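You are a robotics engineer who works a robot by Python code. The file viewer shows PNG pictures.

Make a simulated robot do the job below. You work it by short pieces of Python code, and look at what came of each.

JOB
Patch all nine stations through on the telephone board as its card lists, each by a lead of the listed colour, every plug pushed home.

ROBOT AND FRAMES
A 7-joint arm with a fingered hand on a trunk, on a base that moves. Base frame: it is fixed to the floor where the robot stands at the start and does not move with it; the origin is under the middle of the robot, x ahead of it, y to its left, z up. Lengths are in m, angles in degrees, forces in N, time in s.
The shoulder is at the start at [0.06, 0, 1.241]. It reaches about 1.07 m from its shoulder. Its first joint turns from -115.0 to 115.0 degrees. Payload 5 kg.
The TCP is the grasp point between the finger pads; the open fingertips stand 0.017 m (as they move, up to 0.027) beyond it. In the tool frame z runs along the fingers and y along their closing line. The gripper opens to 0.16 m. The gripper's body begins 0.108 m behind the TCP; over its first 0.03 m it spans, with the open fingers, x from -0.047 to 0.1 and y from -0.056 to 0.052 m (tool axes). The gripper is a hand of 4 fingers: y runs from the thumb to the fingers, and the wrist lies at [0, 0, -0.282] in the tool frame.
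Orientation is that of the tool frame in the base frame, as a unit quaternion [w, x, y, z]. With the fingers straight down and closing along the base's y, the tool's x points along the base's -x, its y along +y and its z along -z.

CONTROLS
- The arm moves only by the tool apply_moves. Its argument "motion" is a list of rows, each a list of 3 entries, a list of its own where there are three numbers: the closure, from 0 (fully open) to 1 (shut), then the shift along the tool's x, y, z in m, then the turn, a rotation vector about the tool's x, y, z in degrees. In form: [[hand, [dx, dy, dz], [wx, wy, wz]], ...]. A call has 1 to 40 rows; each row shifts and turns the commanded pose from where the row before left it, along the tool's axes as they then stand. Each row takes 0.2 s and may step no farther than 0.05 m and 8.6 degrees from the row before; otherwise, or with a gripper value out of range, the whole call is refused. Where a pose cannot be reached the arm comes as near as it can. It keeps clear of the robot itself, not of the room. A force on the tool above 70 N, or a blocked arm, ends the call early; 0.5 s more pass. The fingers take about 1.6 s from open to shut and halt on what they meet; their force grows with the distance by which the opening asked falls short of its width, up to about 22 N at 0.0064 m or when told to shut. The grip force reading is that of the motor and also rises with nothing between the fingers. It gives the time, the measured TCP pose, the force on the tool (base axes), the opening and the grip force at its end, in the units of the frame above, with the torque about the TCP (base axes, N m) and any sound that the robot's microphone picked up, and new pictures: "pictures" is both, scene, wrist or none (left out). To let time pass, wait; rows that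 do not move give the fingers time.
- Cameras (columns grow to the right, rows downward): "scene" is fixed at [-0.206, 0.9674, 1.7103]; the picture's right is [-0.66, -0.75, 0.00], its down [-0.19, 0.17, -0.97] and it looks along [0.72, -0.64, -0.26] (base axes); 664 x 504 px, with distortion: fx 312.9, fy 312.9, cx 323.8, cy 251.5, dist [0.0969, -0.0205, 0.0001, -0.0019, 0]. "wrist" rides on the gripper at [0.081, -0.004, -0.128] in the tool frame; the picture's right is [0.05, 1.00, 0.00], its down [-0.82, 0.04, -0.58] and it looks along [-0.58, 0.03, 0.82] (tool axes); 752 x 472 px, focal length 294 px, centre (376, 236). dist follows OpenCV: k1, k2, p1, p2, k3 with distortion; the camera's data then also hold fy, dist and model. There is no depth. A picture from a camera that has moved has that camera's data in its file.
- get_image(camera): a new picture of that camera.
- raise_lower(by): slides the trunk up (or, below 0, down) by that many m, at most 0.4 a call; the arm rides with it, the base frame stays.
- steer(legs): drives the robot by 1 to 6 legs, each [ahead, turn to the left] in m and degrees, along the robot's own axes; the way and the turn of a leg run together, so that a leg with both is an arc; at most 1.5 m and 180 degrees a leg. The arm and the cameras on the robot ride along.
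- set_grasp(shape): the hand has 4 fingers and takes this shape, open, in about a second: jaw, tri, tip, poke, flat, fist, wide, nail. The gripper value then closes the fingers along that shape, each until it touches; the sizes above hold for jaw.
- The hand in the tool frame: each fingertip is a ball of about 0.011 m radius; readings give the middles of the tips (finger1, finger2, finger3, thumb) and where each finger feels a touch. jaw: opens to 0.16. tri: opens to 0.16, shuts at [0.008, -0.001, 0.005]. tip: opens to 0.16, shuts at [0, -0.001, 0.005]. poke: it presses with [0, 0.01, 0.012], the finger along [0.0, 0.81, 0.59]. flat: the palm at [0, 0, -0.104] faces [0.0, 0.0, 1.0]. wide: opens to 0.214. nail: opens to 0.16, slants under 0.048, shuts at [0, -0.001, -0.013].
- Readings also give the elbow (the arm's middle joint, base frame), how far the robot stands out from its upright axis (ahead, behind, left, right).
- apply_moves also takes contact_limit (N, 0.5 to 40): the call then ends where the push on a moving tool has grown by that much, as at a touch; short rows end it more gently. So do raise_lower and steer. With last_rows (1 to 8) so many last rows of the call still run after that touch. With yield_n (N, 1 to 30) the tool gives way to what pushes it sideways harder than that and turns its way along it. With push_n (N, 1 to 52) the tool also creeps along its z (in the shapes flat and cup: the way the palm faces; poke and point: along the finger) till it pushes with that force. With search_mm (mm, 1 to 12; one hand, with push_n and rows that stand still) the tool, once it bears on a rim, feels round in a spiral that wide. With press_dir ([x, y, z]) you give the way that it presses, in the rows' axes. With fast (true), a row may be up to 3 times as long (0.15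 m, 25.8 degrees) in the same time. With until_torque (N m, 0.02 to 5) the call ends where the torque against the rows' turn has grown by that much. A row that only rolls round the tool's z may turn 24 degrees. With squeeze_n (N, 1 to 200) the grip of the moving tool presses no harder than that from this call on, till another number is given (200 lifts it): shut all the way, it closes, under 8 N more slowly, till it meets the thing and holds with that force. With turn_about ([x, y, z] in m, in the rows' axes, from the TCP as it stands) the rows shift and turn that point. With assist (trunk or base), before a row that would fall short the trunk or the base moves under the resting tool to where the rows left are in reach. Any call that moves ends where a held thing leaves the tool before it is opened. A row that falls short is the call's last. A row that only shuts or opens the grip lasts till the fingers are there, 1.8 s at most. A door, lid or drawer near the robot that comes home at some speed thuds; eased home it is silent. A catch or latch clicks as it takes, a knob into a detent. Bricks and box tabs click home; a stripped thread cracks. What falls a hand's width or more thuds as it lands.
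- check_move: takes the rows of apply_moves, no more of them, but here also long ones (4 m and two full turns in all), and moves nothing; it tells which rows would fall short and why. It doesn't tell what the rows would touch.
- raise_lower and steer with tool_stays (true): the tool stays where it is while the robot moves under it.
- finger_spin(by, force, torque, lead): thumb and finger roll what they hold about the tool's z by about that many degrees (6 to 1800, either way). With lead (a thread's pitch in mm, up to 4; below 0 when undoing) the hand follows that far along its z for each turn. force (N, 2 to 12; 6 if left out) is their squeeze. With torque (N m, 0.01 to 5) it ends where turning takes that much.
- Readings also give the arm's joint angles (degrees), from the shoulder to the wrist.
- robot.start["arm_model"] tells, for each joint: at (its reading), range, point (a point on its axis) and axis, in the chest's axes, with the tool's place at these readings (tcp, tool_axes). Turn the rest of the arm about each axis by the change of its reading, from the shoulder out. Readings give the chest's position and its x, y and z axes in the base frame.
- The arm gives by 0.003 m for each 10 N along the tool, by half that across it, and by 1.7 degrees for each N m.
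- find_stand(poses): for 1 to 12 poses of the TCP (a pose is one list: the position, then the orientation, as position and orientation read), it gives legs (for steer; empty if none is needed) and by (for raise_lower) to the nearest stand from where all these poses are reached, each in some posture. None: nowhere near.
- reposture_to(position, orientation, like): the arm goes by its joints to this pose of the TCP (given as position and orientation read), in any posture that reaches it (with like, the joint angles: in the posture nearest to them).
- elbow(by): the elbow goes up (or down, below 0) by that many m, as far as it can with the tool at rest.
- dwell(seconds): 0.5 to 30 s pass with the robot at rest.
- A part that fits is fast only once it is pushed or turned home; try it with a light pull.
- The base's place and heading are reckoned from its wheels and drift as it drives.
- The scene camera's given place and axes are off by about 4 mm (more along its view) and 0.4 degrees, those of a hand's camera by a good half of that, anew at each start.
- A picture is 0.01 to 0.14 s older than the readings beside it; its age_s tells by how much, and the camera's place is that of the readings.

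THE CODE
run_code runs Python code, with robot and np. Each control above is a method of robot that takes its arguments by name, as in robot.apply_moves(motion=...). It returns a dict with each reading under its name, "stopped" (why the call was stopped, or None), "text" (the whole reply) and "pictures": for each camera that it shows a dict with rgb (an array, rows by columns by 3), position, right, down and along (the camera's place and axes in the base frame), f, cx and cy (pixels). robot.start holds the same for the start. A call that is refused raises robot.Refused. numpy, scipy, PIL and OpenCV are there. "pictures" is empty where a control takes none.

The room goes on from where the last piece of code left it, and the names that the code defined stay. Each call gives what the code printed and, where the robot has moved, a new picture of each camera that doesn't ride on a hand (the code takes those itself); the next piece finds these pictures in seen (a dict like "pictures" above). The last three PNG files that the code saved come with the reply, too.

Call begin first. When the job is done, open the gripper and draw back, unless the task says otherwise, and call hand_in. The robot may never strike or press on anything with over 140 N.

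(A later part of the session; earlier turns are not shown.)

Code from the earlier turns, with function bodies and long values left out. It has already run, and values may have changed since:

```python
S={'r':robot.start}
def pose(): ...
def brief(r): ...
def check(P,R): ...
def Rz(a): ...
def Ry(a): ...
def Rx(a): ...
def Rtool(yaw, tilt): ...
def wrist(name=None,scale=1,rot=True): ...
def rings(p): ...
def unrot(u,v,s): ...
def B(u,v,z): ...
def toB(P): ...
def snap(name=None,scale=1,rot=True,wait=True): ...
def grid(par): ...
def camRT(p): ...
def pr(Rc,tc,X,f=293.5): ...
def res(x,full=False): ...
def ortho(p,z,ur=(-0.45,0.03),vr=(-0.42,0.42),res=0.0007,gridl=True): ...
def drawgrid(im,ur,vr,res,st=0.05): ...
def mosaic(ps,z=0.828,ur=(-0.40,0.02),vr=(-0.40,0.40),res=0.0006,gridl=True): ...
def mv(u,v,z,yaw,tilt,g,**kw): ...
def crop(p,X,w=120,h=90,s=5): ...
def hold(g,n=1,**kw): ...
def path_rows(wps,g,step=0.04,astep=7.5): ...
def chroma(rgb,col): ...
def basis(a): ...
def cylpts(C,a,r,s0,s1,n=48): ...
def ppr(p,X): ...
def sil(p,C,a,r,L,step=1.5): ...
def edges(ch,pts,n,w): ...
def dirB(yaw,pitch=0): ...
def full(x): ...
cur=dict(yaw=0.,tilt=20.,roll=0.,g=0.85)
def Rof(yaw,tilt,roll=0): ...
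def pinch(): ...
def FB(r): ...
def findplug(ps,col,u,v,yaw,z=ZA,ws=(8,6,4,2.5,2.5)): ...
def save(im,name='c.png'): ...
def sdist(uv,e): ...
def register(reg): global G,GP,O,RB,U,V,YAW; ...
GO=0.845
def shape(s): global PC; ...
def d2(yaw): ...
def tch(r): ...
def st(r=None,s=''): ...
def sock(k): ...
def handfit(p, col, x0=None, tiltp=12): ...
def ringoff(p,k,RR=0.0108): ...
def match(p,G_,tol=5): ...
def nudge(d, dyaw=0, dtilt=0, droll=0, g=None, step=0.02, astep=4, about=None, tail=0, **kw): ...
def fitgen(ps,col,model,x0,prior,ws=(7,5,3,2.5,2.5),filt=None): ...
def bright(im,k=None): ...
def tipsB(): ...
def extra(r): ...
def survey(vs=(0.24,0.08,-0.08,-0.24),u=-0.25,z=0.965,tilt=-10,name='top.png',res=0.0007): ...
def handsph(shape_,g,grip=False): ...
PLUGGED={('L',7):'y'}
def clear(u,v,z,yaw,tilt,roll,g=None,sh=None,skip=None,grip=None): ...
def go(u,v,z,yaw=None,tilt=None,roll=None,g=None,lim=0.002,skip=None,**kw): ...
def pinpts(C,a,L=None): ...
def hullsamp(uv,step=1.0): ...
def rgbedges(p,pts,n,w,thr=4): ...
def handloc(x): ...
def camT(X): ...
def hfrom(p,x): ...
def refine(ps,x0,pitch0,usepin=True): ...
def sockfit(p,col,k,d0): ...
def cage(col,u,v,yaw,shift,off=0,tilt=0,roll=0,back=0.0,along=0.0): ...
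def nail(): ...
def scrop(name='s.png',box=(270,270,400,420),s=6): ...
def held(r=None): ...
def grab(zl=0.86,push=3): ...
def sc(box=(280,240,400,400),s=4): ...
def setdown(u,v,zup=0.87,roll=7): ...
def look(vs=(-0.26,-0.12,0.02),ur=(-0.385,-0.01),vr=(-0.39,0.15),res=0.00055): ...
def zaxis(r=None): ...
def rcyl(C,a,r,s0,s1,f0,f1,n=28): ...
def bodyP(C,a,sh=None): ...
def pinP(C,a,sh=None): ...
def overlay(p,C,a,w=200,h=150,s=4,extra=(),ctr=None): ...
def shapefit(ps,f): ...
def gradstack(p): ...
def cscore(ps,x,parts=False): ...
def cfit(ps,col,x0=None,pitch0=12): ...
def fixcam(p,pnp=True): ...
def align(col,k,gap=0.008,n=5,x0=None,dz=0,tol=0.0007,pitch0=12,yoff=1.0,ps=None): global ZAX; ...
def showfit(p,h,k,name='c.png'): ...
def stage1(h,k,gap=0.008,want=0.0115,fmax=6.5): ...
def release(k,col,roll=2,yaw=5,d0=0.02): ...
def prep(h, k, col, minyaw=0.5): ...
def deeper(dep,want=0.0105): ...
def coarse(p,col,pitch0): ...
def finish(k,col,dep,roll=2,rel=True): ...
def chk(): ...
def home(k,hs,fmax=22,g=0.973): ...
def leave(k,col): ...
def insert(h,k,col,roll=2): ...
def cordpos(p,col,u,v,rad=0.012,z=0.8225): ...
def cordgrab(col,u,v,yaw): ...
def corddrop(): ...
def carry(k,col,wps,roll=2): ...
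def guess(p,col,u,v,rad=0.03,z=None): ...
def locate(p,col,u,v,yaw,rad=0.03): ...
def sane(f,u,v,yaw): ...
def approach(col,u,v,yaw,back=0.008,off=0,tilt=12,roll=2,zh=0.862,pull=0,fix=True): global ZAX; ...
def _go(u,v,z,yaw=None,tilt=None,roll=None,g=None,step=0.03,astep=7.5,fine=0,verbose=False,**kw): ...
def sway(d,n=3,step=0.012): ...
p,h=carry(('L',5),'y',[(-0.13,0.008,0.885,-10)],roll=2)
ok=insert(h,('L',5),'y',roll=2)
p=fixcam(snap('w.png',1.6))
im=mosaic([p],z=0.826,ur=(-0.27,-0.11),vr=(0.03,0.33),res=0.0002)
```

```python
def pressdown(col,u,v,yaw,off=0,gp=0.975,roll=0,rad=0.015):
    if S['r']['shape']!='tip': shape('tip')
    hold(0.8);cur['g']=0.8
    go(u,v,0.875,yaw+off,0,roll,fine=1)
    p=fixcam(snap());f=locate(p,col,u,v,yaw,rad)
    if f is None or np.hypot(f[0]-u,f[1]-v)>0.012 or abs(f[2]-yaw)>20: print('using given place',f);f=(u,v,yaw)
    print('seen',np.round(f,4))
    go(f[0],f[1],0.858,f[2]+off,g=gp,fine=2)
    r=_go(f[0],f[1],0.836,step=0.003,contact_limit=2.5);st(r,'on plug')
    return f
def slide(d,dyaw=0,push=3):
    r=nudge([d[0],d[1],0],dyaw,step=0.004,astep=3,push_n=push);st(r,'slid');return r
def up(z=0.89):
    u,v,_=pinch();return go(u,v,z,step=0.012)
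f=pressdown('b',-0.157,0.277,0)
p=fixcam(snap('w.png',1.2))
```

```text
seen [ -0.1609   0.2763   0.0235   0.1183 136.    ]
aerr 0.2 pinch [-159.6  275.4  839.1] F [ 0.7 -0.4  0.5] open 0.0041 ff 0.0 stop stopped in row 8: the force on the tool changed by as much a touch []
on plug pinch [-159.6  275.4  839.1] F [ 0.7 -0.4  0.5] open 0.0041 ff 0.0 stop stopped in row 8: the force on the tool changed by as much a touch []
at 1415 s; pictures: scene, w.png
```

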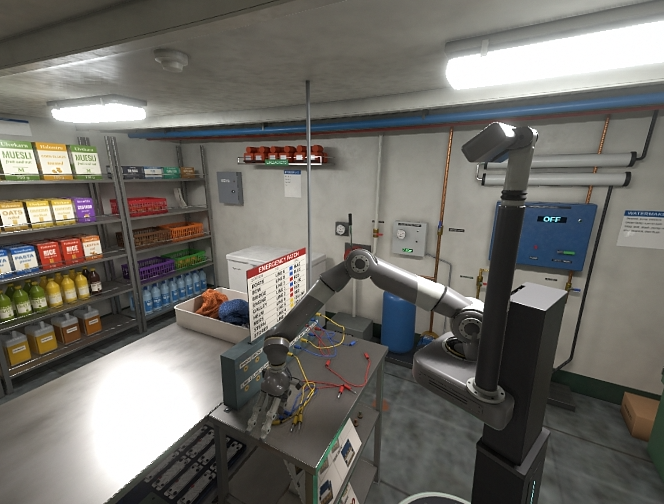

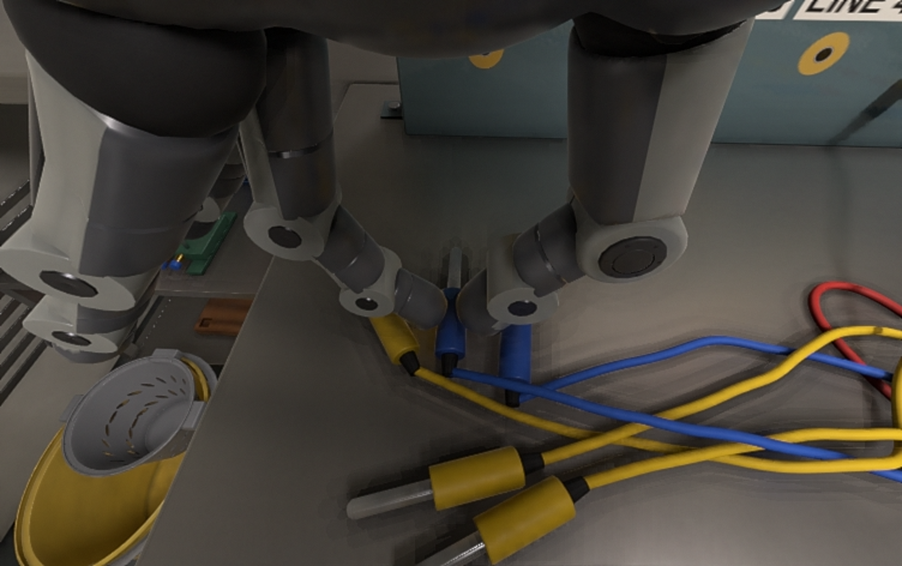

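```python
hold(0.975,3,push_n=3);st()
slide((0.03,-0.002));p=fixcam(snap('w.png',1.2))
```

```text
pinch [-160.6  275.5  837.1] F [-0.2  0.4  1.1] open 0.0041 ff 0.0 stop  touch [None, [1.0, 4.0, 11.0], None, [-0.0, -8.0, 11.0]]
slid pinch [-129.8  273.7  836.9] F [-1.4 -0.3  3.2] open 0.0049 ff 2.8 stop  touch [None, [0.0, 5.0, 11.0], None, [0.0, -6.0, 10.0]]
at 1419 s; pictures: scene, w.png
```

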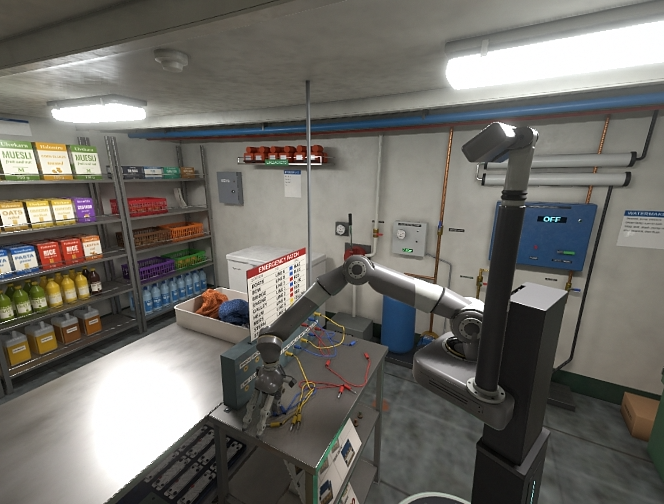

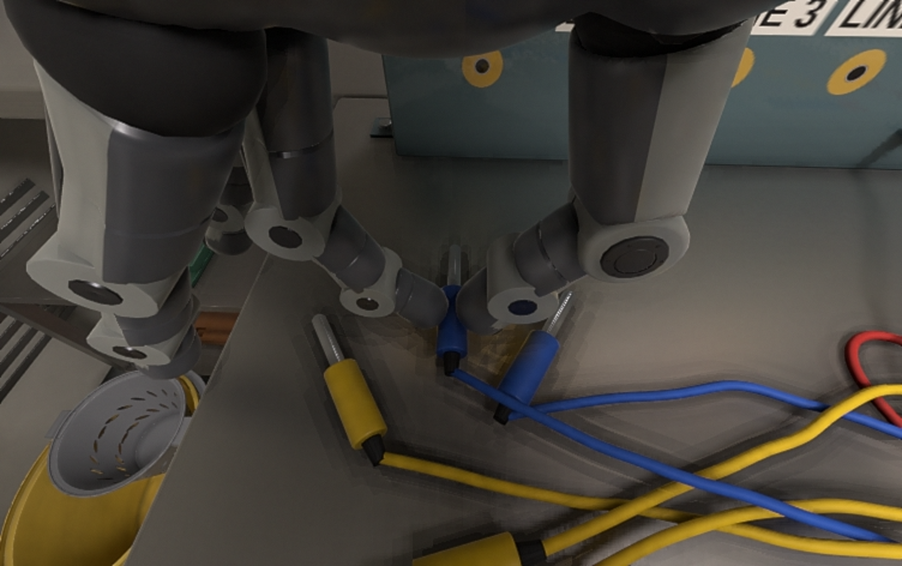

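```python
slide((0.035,0.003));p=fixcam(snap('w.png',1.2))
up(0.90);go(-0.17,0.22,0.94,0,0,0,g=0.2)
def top(ur=(-0.36,-0.04),vr=(0.0,0.38),res=0.00035,ps=None):
    p=fixcam(snap());save(bright(mosaic(ps or [p],z=0.826,ur=ur,vr=vr,res=res)),'top.png');return p
p=top()
```

```text
slid pinch [-94.8 275.6 835.5] F [-0.2  0.6  2.4] open 0.0065 ff 5.4 stop  touch [None, [1.0, 5.0, 11.0], None, [-0.0, -7.0, 10.0]]
aerr 0.3 pinch [-94.4 276.8 849.4] F [-0.1  1.  -0.3] open 0.0038 ff 0.0 stop stopped in row 3: the held thing left the tool; the commande touch []
at 1425 s; pictures: scene, w.png, top.png
```

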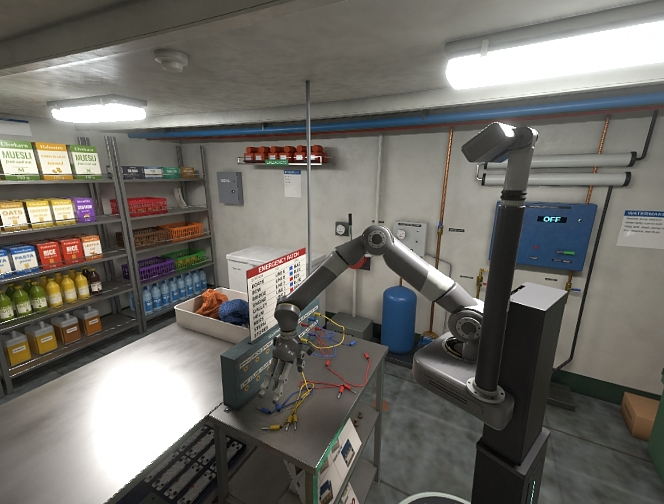

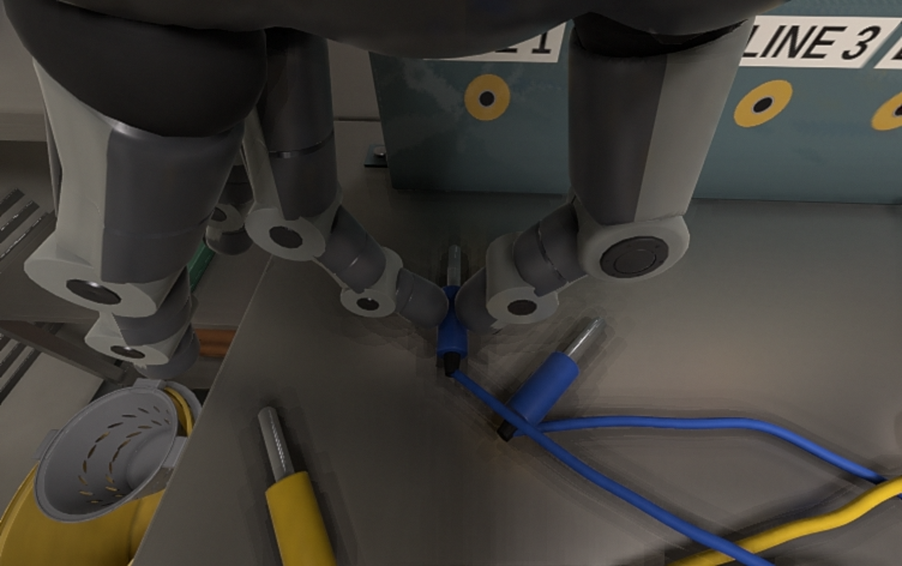

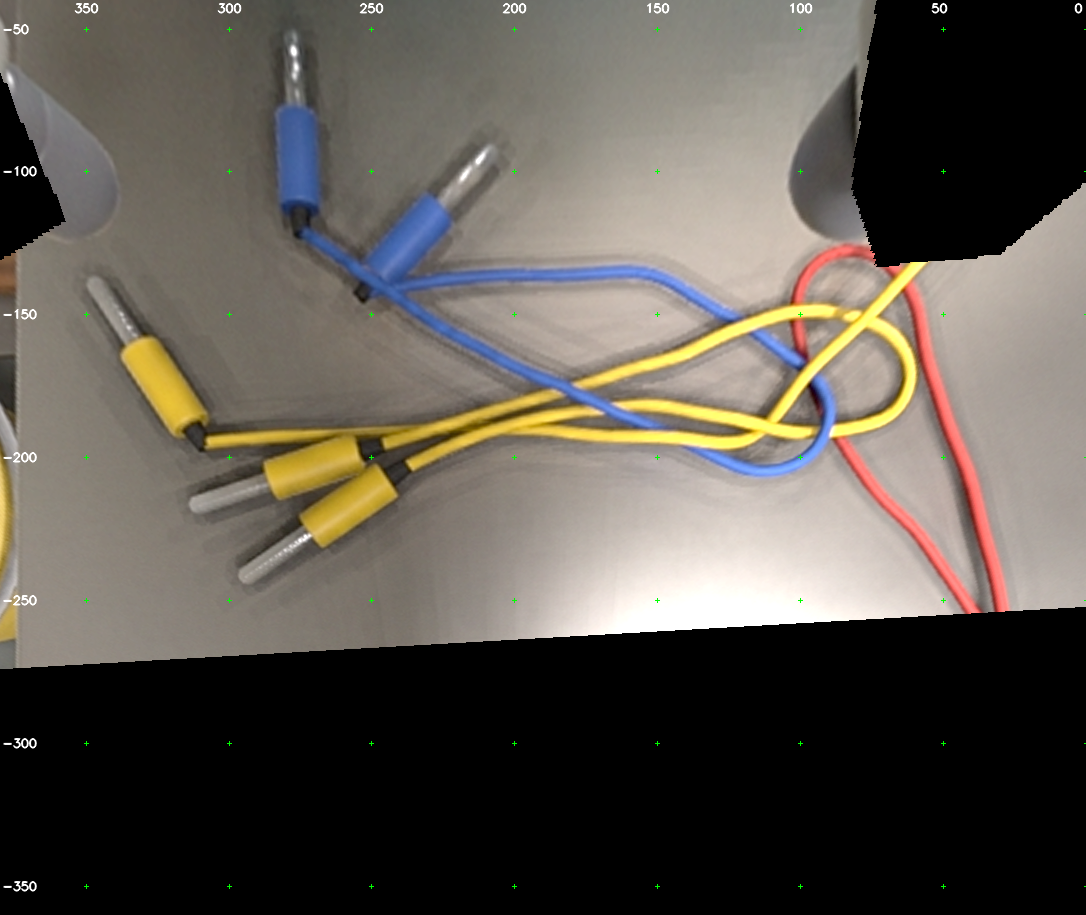

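```python
def up(z=0.89,g=0.9):
    hold(g,2);cur['g']=g
    u,v,_=pinch();return go(u,v,z,step=0.012)
nail()
print(clear(-0.095,0.276,0.829,12,0,2,g=GO))
f=approach('b',-0.095,0.276,0,back=0.0,off=12,tilt=0,roll=2)
grab(0.865,push=4);hold(1.0,2,squeeze_n=10)
p=snap('w.png',1.2)
```

```text
{'board': np.float64(0.0354), 'bp': 5, 'table': np.float64(-0.0038), 'tp': 4, 'plug': np.float64(0.1953), 'pk': ('L', 5), 'pp': np.float64(4.0)}
seen [ -0.0993   0.2751   2.6192   0.2448 148.    ]
shut pinch [-99.2 276.9 831.7] F [0.9 2.1 4.5] open 0.0091 ff 5.6 stop  touch [[30.0, 113.0, 2.0], [1.0, 5.0, -10.0], None, [-1.0, -12.0, -9.0]]
lift pinch [-98.5 274.9 862.5] F [-0.1  0.8 -0.5] open 0.0087 ff 4.9 stop  touch [None, [1.0, 4.0, -9.0], None, [-2.0, -9.0, -11.0]]
at 1441 s; pictures: scene, w.png
```

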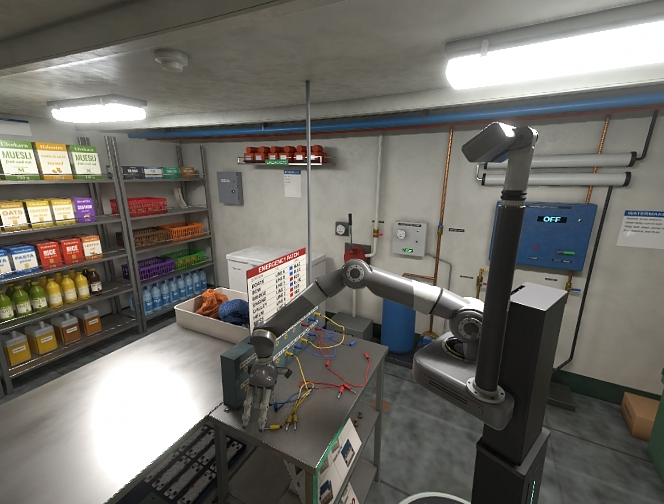

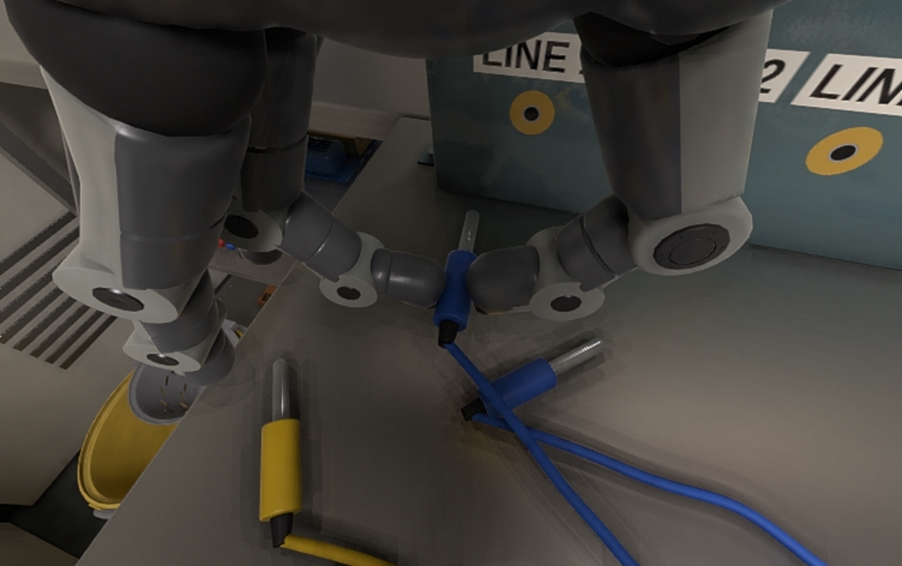

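```python
def via(wps,step=0.012):
    ims=[]
    for w in wps:
        r=go(*w,step=step,astep=4,contact_limit=3)
        ims.append(sc((255,320,385,445),3))
        if r['stopped'] or not held(): st(r);save(np.hstack(ims),'c.png');raise RuntimeError('via stopped')
    save(np.hstack(ims),'c.png')
via([(-0.16,0.28,0.905,25),(-0.25,0.27,0.90,45),(-0.31,0.21,0.88,55),(-0.322,0.16,0.865,55)])
setdown(-0.322,0.16)
go(-0.23,0.2,0.95,0,0,0,g=0.1)
p=top(ur=(-0.38,-0.04))
```

```text
aerr 0.3 pinch [-321.2  160.   836.5] F [ 0.  -0.2  3.2] open 0.0067 ff 10.5 stop stopped in row 6: the force on the tool changed by as much a touch [None, [1.0, 5.0, -10.0], None, [-1.0, -8.0, -11.0]]
set pinch [-321.2  160.   836.5] F [ 0.  -0.2  3.2] open 0.0067 ff 10.5 stop stopped in row 6: the force on the tool changed by as much a touch [None, [1.0, 5.0, -10.0], None, [-1.0, -8.0, -11.0]]
at 1464 s; pictures: scene, c.png, top.png
```

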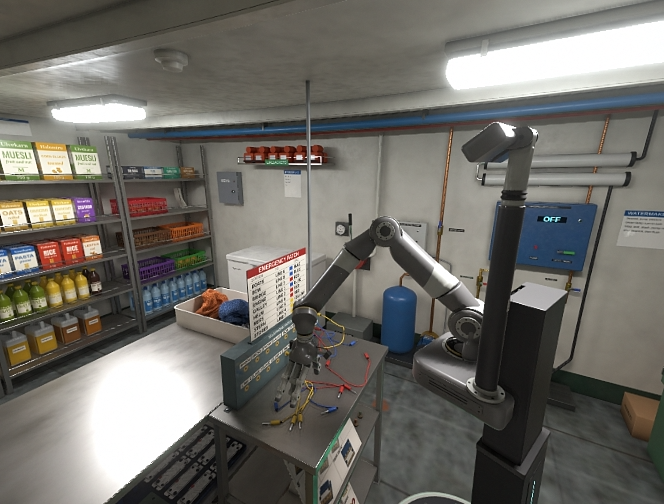

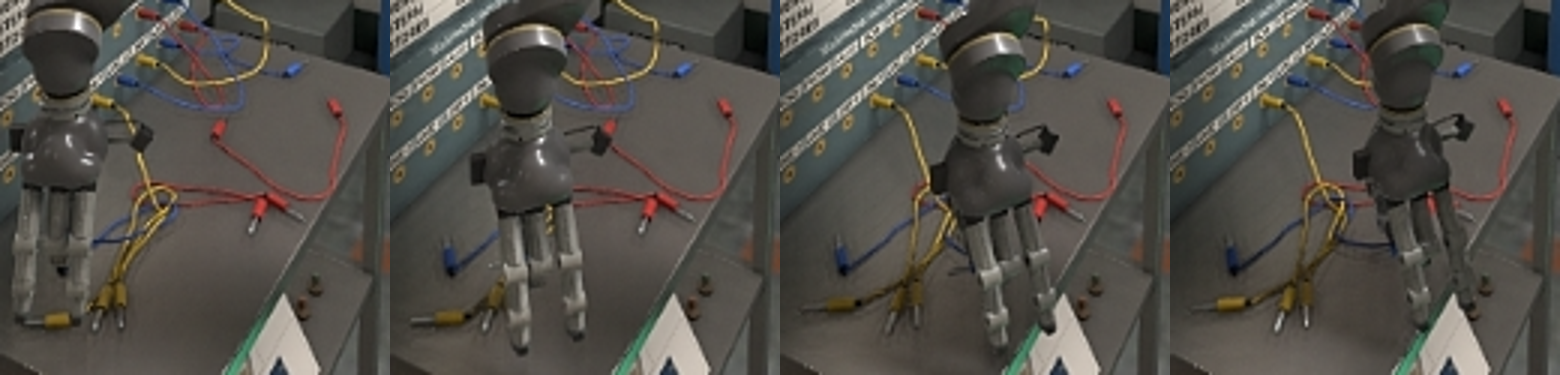

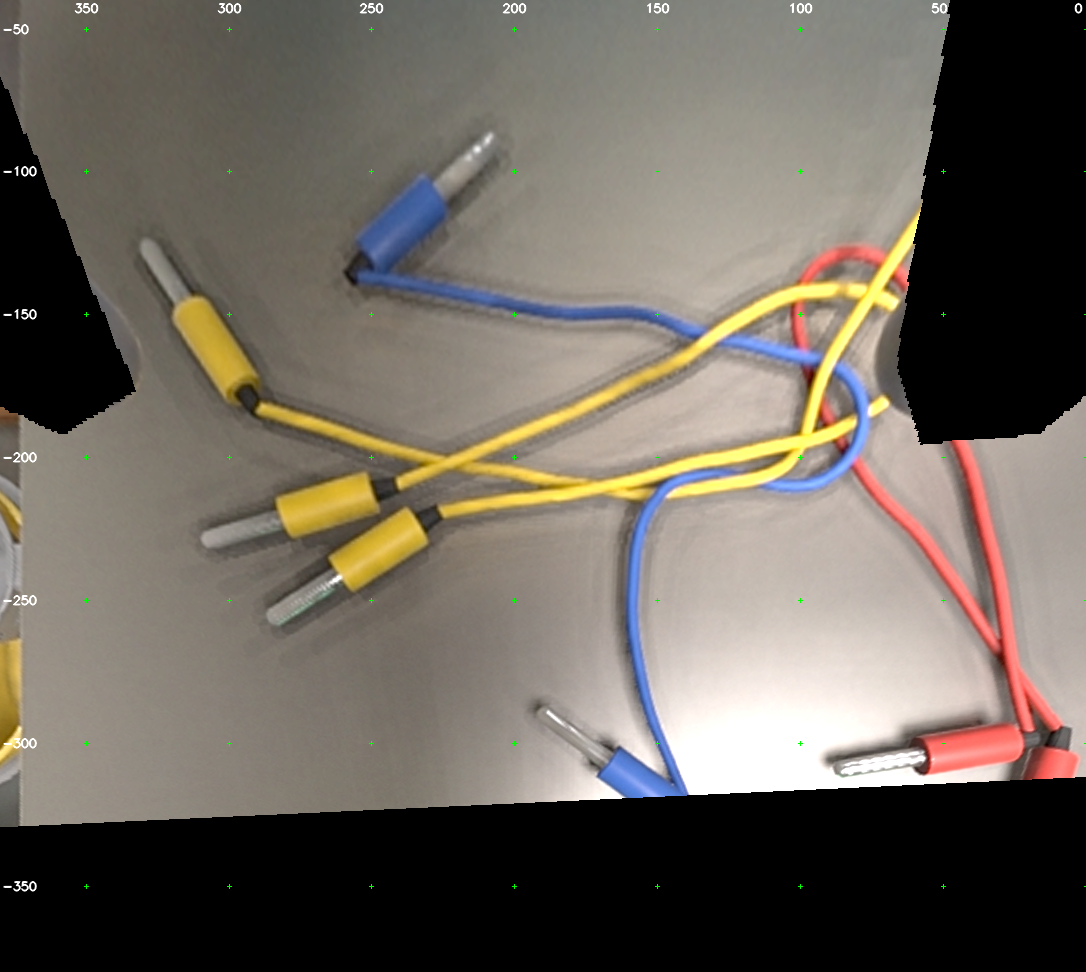

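```python
f=pressdown('y',-0.217,0.266,105,off=-90,gp=0.99,roll=2)
hold(0.99,3,push_n=2.5);st()
p=fixcam(snap('w.png',1.2))
```

```text
seen [ -0.2184   0.2643 106.3619   0.226  144.    ]
aerr 0.4 pinch [-218.8  266.2  847. ] F [-1.2  0.3  1.5] open 0.0 ff 21.7 stop stopped in row 5: the force on the tool changed by as much a touch []
on plug pinch [-218.8  266.2  847. ] F [-1.2  0.3  1.5] open 0.0 ff 21.7 stop stopped in row 5: the force on the tool changed by as much a touch []
 pinch [-219.3  265.9  846.9] F [ 0.3 -0.1  1.9] open 0.0 ff 22.4 stop  touch []
at 1475 s; pictures: scene, w.png
```

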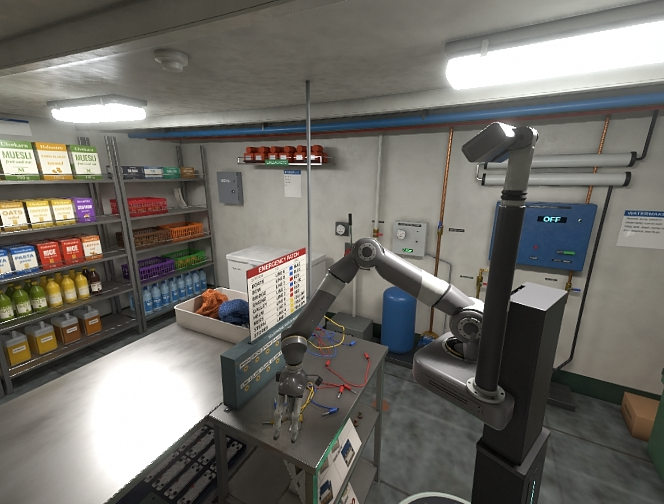

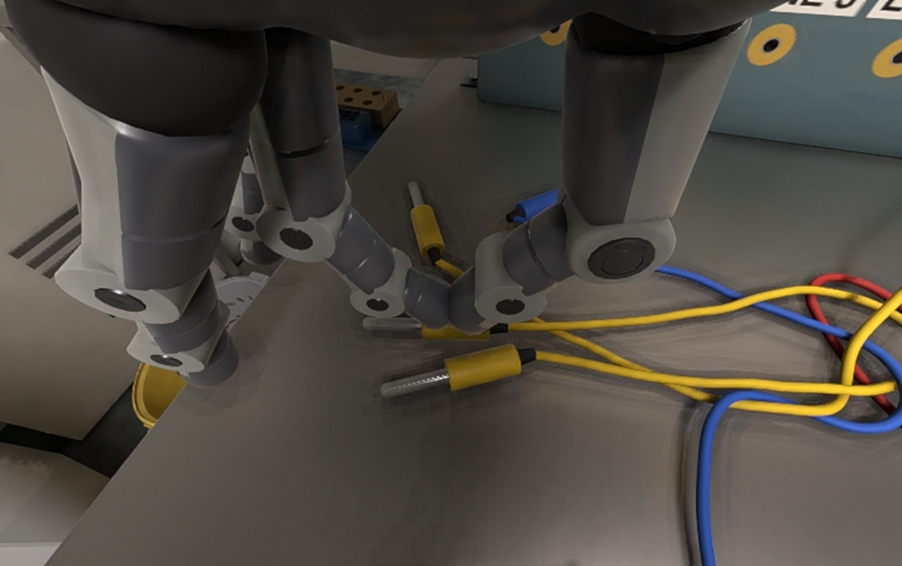

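```python
slide(d2(106)*0.05,push=2.5);p=fixcam(snap('w.png',1.2))
```

```text
slid pinch [-233.5  312.5  842.4] F [ 0.5 -0.7  0.2] open 0.0 ff 22.0 stop  touch []
at 1478 s; pictures: scene, w.png
```

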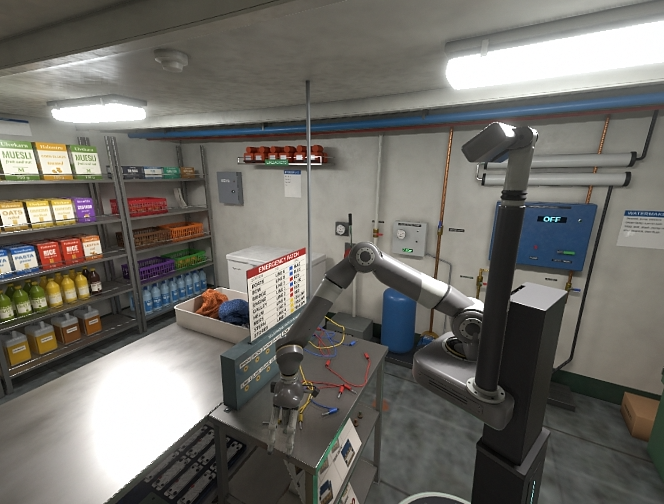

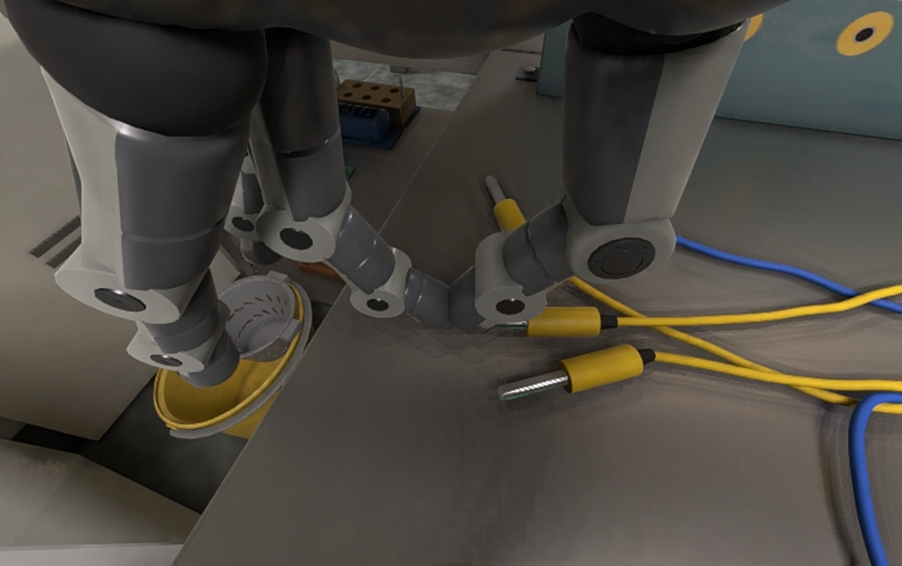

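```python
up(0.885,g=0.6)
p=top(ur=(-0.33,-0.12),vr=(0.14,0.38),res=0.00025)
f1=locate(p,'y',-0.219,0.27,106,0.012);f2=locate(p,'y',-0.233,0.247,123,0.012);print(f1,f2)
```

```text
no plug (np.float64(0.03130854569793442), np.float64(-0.2074257568476694), np.float64(0.24090941854877468), np.float64(123.98574241443279))
no plug (np.float64(0.017339707606893757), np.float64(-0.246318608094768), np.float64(0.23589684106614023), np.float64(122.31879723006845))
None None
at 1482 s; pictures: scene, top.png
```

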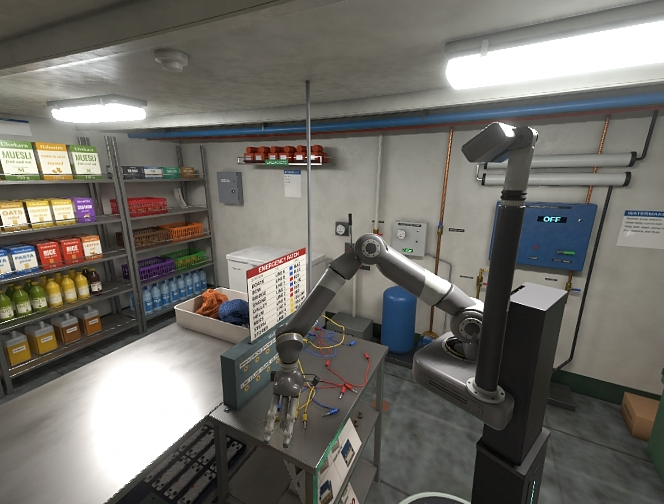

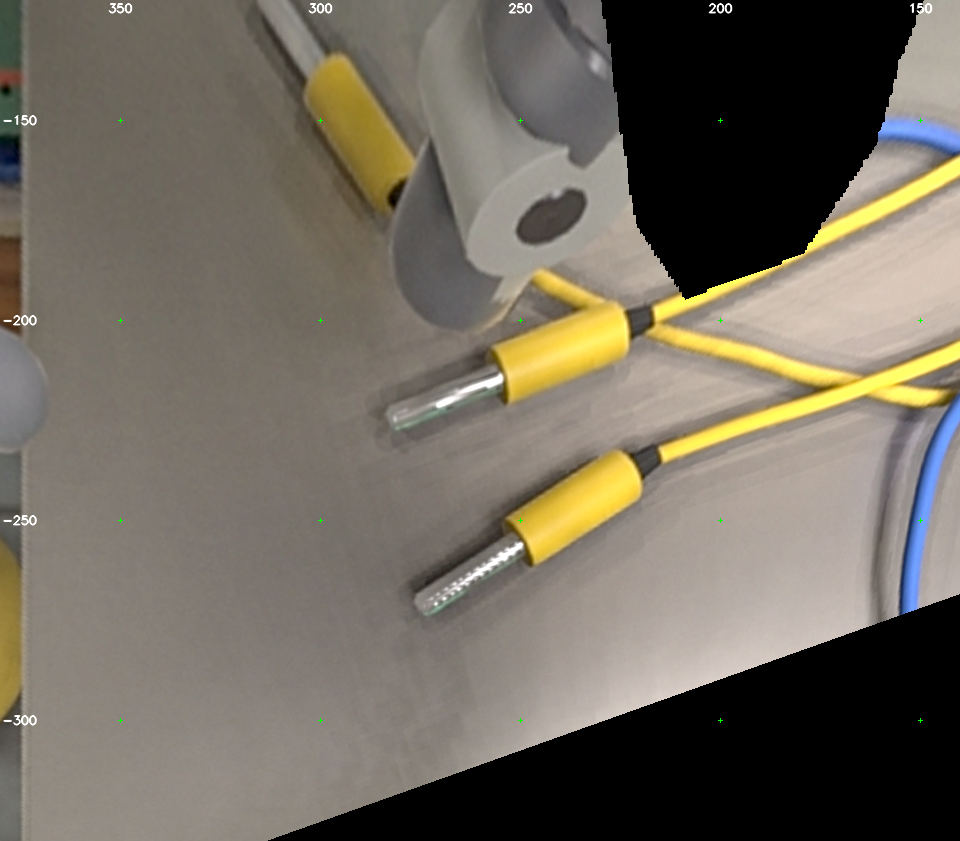

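```python
def off_(z=0.885):
    hold(0.93,2);cur['g']=0.93
    u,v,_=pinch();return go(u,v,z,step=0.012)
f=pressdown('y',-0.153,0.290,35,roll=2);hold(0.975,3,push_n=3)
slide(np.array([-0.122,0.303])-f[:2],dyaw=-15);off_()
go(-0.19,0.26,0.92,0,0,0,g=0.2);p=top(ur=(-0.33,-0.05),vr=(0.02,0.38),res=0.00035)
```

```text
seen [ -0.1555   0.2889  33.5418   0.2411 130.    ]
aerr 0.2 pinch [-155.6  289.   839.3] F [ 0.5 -0.4  2.3] open 0.0029 ff 0.0 stop stopped in row 8: the force on the tool changed by as much a touch [None, None, None, [-1.0, -6.0, 13.0]]
on plug pinch [-155.6  289.   839.3] F [ 0.5 -0.4  2.3] open 0.0029 ff 0.0 stop stopped in row 8: the force on the tool changed by as much a touch [None, None, None, [-1.0, -6.0, 13.0]]
slid pinch [-122.3  303.7  836.7] F [0.4 0.2 2.6] open 0.0056 ff 5.0 stop  touch [None, [-0.0, 4.0, 11.0], None, [-0.0, -7.0, 10.0]]
at 1498 s; pictures: scene, top.png
```

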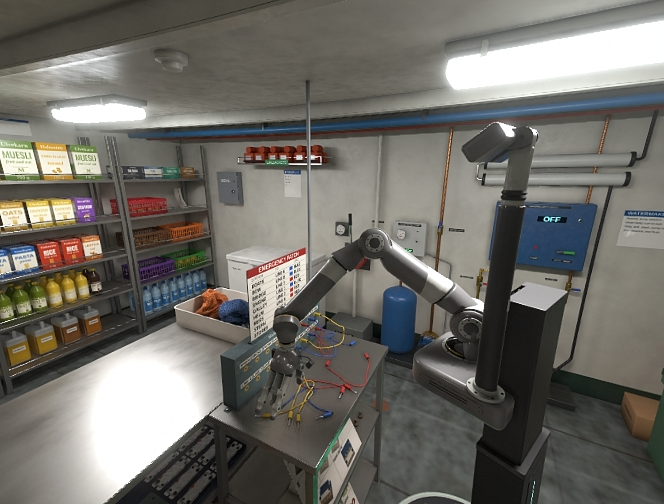

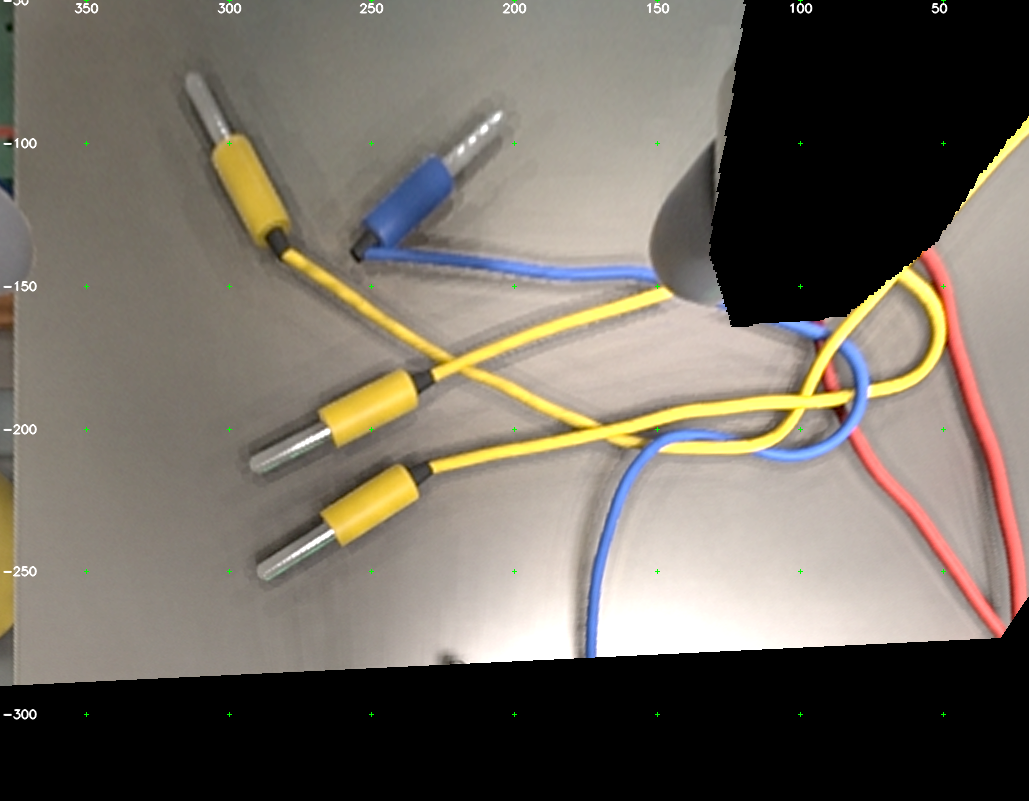

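```python
f=pressdown('y',-0.193,0.251,115,off=-360,roll=3);hold(0.975,3,push_n=3)
slide(np.array([-0.208,0.287])-f[:2],dyaw=-10)
slide((0.0,0.018),dyaw=50-(f[2]-10));off_()
p=top(ur=(-0.33,-0.05),vr=(0.1,0.38),res=0.00035)
```

```text
seen [ -0.194    0.2526 116.3534   0.2138 125.    ]
aerr 0.4 pinch [-194.3  253.9  837.7] F [-0.3  0.   0.8] open 0.0036 ff 0.0 stop stopped in row 8: the force on the tool changed by as much a touch [None, [1.0, 5.0, 12.0], None, [0.0, -6.0, 12.0]]
on plug pinch [-194.3  253.9  837.7] F [-0.3  0.   0.8] open 0.0036 ff 0.0 stop stopped in row 8: the force on the tool changed by as much a touch [None, [1.0, 5.0, 12.0], None, [0.0, -6.0, 12.0]]
slid pinch [-207.8  285.   836.5] F [ 1.3 -0.2  2.3] open 0.0043 ff 0.1 stop  touch [None, [-0.0, 4.0, 11.0], None, [0.0, -6.0, 11.0]]
slid pinch [-207.7  302.2  837.5] F [-0.2 -2.9  4.6] open 0.0037 ff 0.2 stop  touch [None, [-2.0, 5.0, 11.0], None, [2.0, -6.0, 11.0]]
aerr 0.3 pinch [-206.9  304.9  854.1] F [ 0.4 -0.6  0.3] open 0.0101 ff 0.1 stop stopped in row 3: the held thing left the tool; the commande touch []
at 1524 s; pictures: scene, top.png
```

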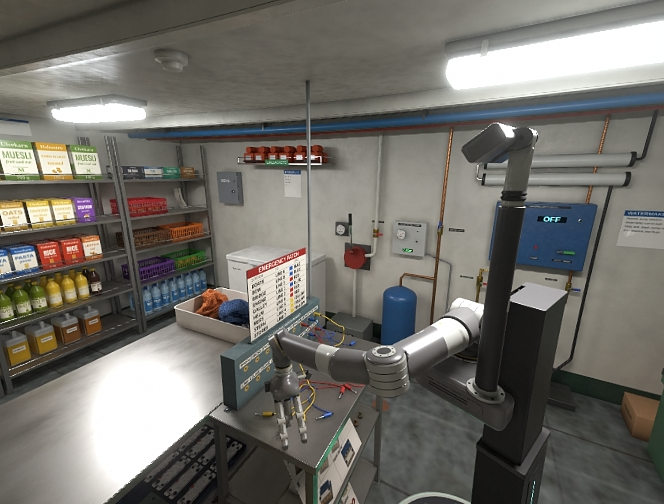

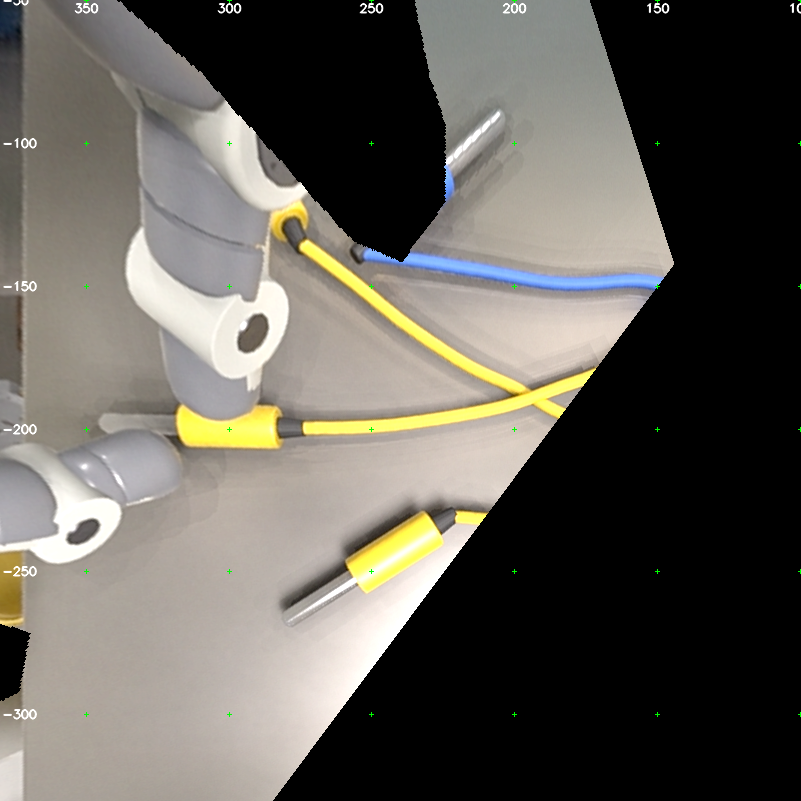

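```python
print(S['r']['joint angles'],S['r'].get('elbow'));print([j['range'] for j in robot.start['arm_model']['joints']] if 'joints' in robot.start['arm_model'] else robot.start['arm_model'])
go(-0.21,0.28,0.92,g=0.8)
for y in (-220,-130,-40,30,60):
    r=go(-0.21,0.28,0.92,y,0,0);print(y,np.round(r['joint angles']),r.get('elbow'))
```

```text
[-91.4, 92.0, -78.9, 88.2, 63.2, 98.0, 172.3] [0.214, 0.3887, 1.2167]
{'at': [23.68, 28.91, -2.45, 114.88, -8.92, 42.11, -128.31], 'range': [[-112.0, 112.0], [-18.0, 155.0], [-147.0, 147.0], [2.0, 147.0], [-164.0, 164.0], [-164.0, 164.0], [-172.0, 172.0]], 'point': [[0.0599, 0.0, -0.0999], [0.0599, 0.0, 0.0001], [0.1113, -0.0225, 0.1017], [0.2622, -0.0905, 0.3197], [0.3571, -0.1382, 0.2416], [0.4974, -0.211, 0.026], [0.4974, -0.2111, -0.044]], 'axis': [[0.0001, 0.0, -1.0], [0.4016, 0.9158, 0.0], [0.4427, -0.1941, 0.8754], [0.4354, 0.9, -0.0206], [0.5248, -0.2724, -0.8065], [0.5368, 0.6794, -0.5003], [-0.0001, -0.0002, -1.0]], 'slides': [False, False, False, False, False, False, False], 'tcp': [0.4974, -0.2111, -0.2557], 'tool_axes': [[-1.0, 0.0, 0.0001], [0.0, 1.0, -0.0002], [-0.0001, -0.0002, -1.0]]}
-220 [-90.  72. -68.  94.  49.  81.  90.] [0.2195, 0.3687, 1.3406]
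-130 [-81.  59. -50.  94.  37.  64.  12.] [0.2683, 0.3376, 1.4166]
-40 [-67.  50. -29.  94.  18.  52. -60.] [0.3269, 0.2866, 1.4644]
30 [ -55.   46.  -12.   94.   -0.   48. -115.] [0.3668, 0.2497, 1.479]
60 [ -49.   45.   -3.   94.   -9.   46. -138.] [0.3874, 0.2246, 1.4789]
at 1538 s; pictures: scene
```

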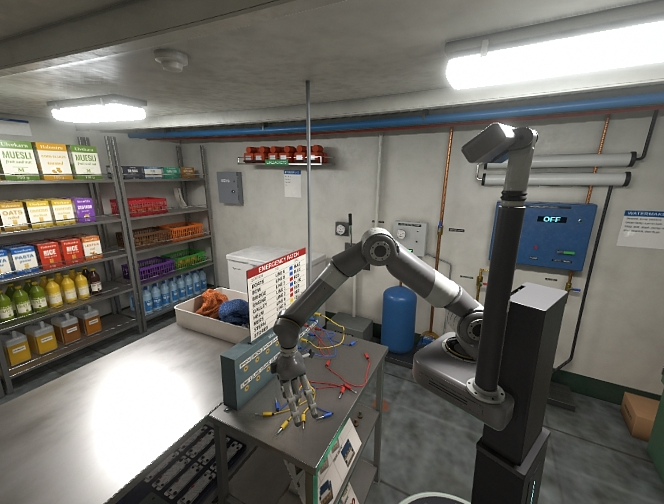

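```python
nail()
r=go(-0.2,0.29,0.90,88,12,2,g=GO);print(np.round(r['joint angles']))
f=approach('y',-0.199,0.300,88,back=0.009)
grab(0.865,push=4);hold(1.0,2,squeeze_n=10)
p=snap('w.png',1.2)
```

```text
[ -29.   51.   17.   94.  -12.   38. -166.]
seen [ -0.2002   0.2973  88.4063   0.1334 125.    ]
between tips [ 8.3  0.6 -7.2  0.1 12.7] [0.41 0.42 0.28 0.65 0.63]
shut pinch [-198.5  289.3  832.3] F [-0.9 -0.6  5.9] open 0.0089 ff 4.9 stop  touch [[32.0, 121.0, -3.0], [0.0, 5.0, -11.0], None, [3.0, -9.0, -8.0]]
lift pinch [-198.3  288.5  862.8] F [-0.1 -0.2 -0.4] open 0.0075 ff 5.6 stop  touch [None, [1.0, 5.0, -9.0], None, [1.0, -8.0, -12.0]]
at 1555 s; pictures: scene, w.png
```

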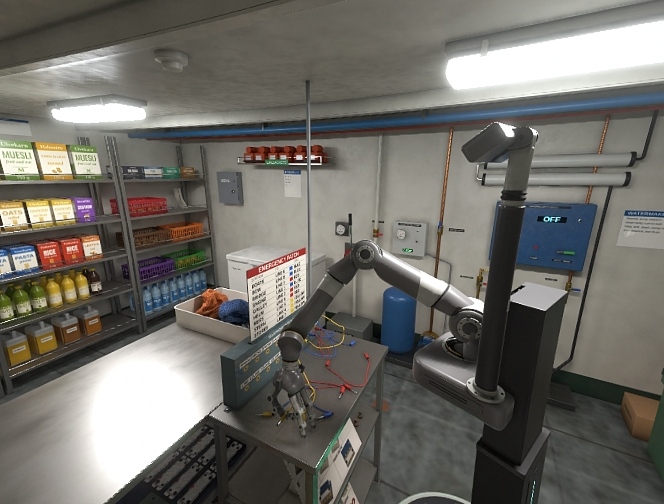

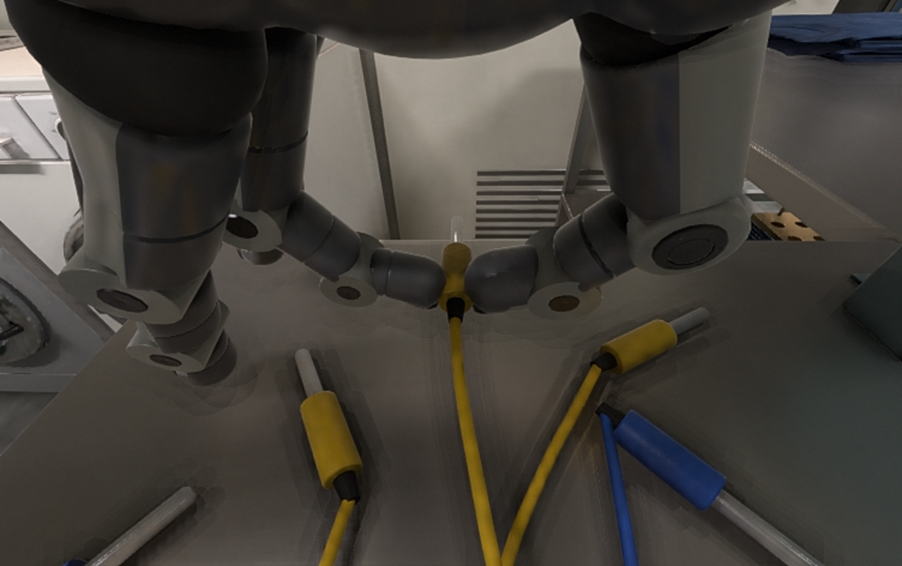

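```python
def carry(k,col,wps,roll=2,u0=-0.125):
    s_=sock(k);ps=[]
    r=hold(1.0,2,squeeze_n=10)
    for w in wps:
        r=go(*w,step=0.015,astep=5,contact_limit=3)
        if r['stopped'] or not held(): st(r);raise RuntimeError('carry stopped')
    r=go(u0,s_[1],s_[2]+0.006,1,12,roll,step=0.015,astep=5,contact_limit=3)
    if r['stopped'] or not held(): st(r);raise RuntimeError('carry stopped')
    ps=[fixcam(snap('w.png',1.0))]
    r=go(-0.08,s_[1],s_[2]+0.005,step=0.012,contact_limit=3);st(r)
    if r['stopped'] or not held(): raise RuntimeError('carry stopped')
    p,h=align(col,k,ps=ps);showfit(p,h,k);st();return p,h
p,h=carry(('L',4),'y',[(-0.15,0.275,0.90,60),(-0.095,0.23,0.905,30),(-0.09,0.14,0.90,10)],roll=2,u0=-0.10)
```

```text
pinch [-81.8  65.4 884.8] F [ 0.9  0.3 -0.3] open 0.0066 ff 10.5 stop  touch [None, [-0.0, 5.0, -10.0], None, [1.0, -8.0, -11.0]]
fit [ 7.5 -2.3 -8.4  0.6 14.5] [0.64 0.68 0.6  0.6  0.66] rings 4 err [20.3 -0.5  0.5] yaw 0.7 pitch -2.4
fit [ 7.3 -2.3 -8.6  0.5 14.6] [0.63 0.67 0.59 0.62 0.62] rings 2 err [ 0.2 -1.8  1.1] yaw 0.5 pitch -0.5
fit [ 7.5 -2.4 -8.4  0.6 14.5] [0.63 0.66 0.58 0.63 0.58] rings 2 err [-0.1  0.3  0.3] yaw 0.7 pitch -0.4
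 pinch [-61.6  65.4 884.2] F [ 0.2 -0.  -0.2] open 0.0066 ff 9.8 stop  touch [None, [0.0, 5.0, -10.0], None, [1.0, -8.0, -11.0]]
at 1574 s; pictures: scene, w.png, c.png
```

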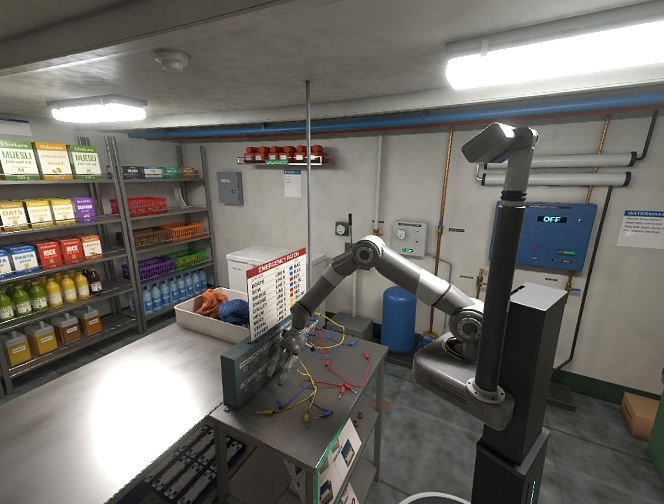

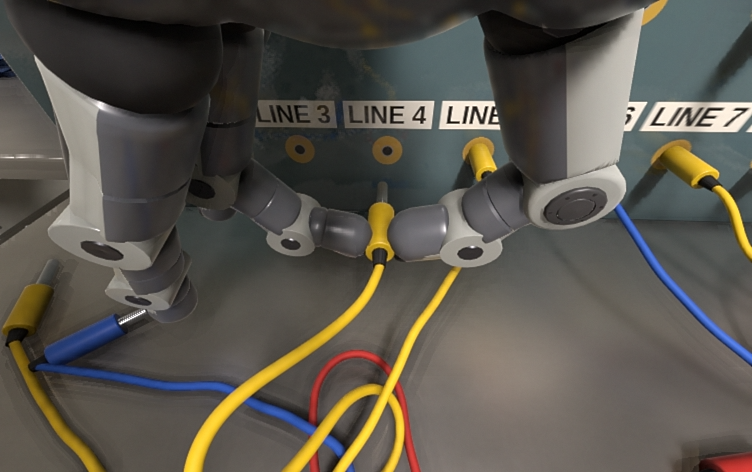

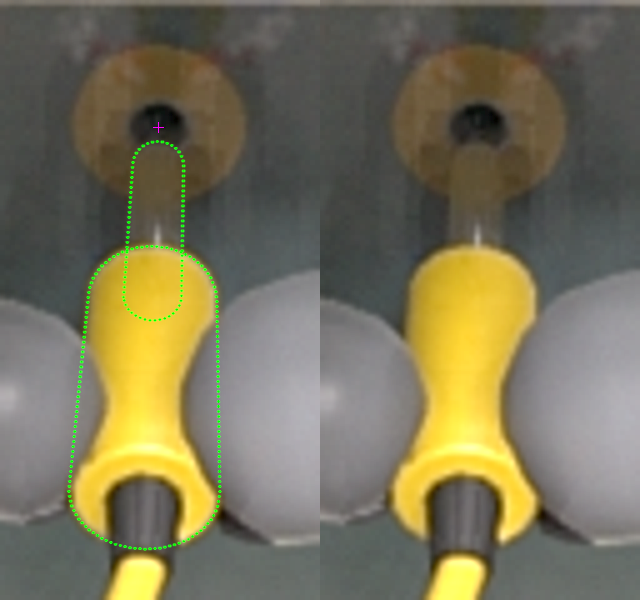

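```python
ok=insert(h,('L',4),'y',roll=2);print(ok)
if ok:
    go(-0.2,0.06,0.97,0,0,0)
    sv=look(vs=(0.05,0.21),vr=(-0.1,0.39),res=0.0004)
```

```text
-0.5:0.2,0.1,-0.2 | 1.6:-0.1,0.6,0.2 | 3.8:-0.1,0.6,0.1 | 4.1:0.4,0.5,-0.2 | 7.0:0.8,1.1,0.0 | 7.8:4.8,0.7,0.7 | 8.2:6.6,0.8,1.1
stage1 depth 8.2 f3 -14.3 pinch [-45.6  65.3 883.6] F [-6.6  0.8  1.1] open 0.0066 ff 9.8 stop  touch [None, [0.0, 5.0, -10.0], None, [2.0, -8.0, -11.0]]
deeper 10.4 pinch [-43.4  66.3 883.2] F [-6.8 -0.   1.4] open 0.0067 ff 10.5 stop  touch [None, [1.0, 5.0, -10.0], None, [-1.0, -8.0, -9.0]]
standing [19.2 -0.8] 0.17 92 e [ 1.   0.8 -1.9] rings 2
 pinch [-61.7  64.8 881.1] F [-0.1  0.1 -0.3] open 0.0197 ff 0.0 stop  touch []
-57.3:3 | -57.0:5 | -54.0:3 | -52.3:3 | -51.6:6 | -52.2:7 | -49.4:9 | -48.4:11 | -44.7:9 | -42.6:9 | -39.3:9 | -38.2:10 snap | -38.1:14
f3 -14.8 pinch [-38.1  65.3 878.6] F [-14.5  -0.8   0.6] open 0.0059 ff 5.8 stop  touch [None, [-4.0, 6.0, -12.0], None, [-5.0, -7.0, -14.0]]
('L', 4) seat gap mm [-0.4 -0.3] 0.08 28
True
at 1613 s; pictures: scene, c.png, top.png
```

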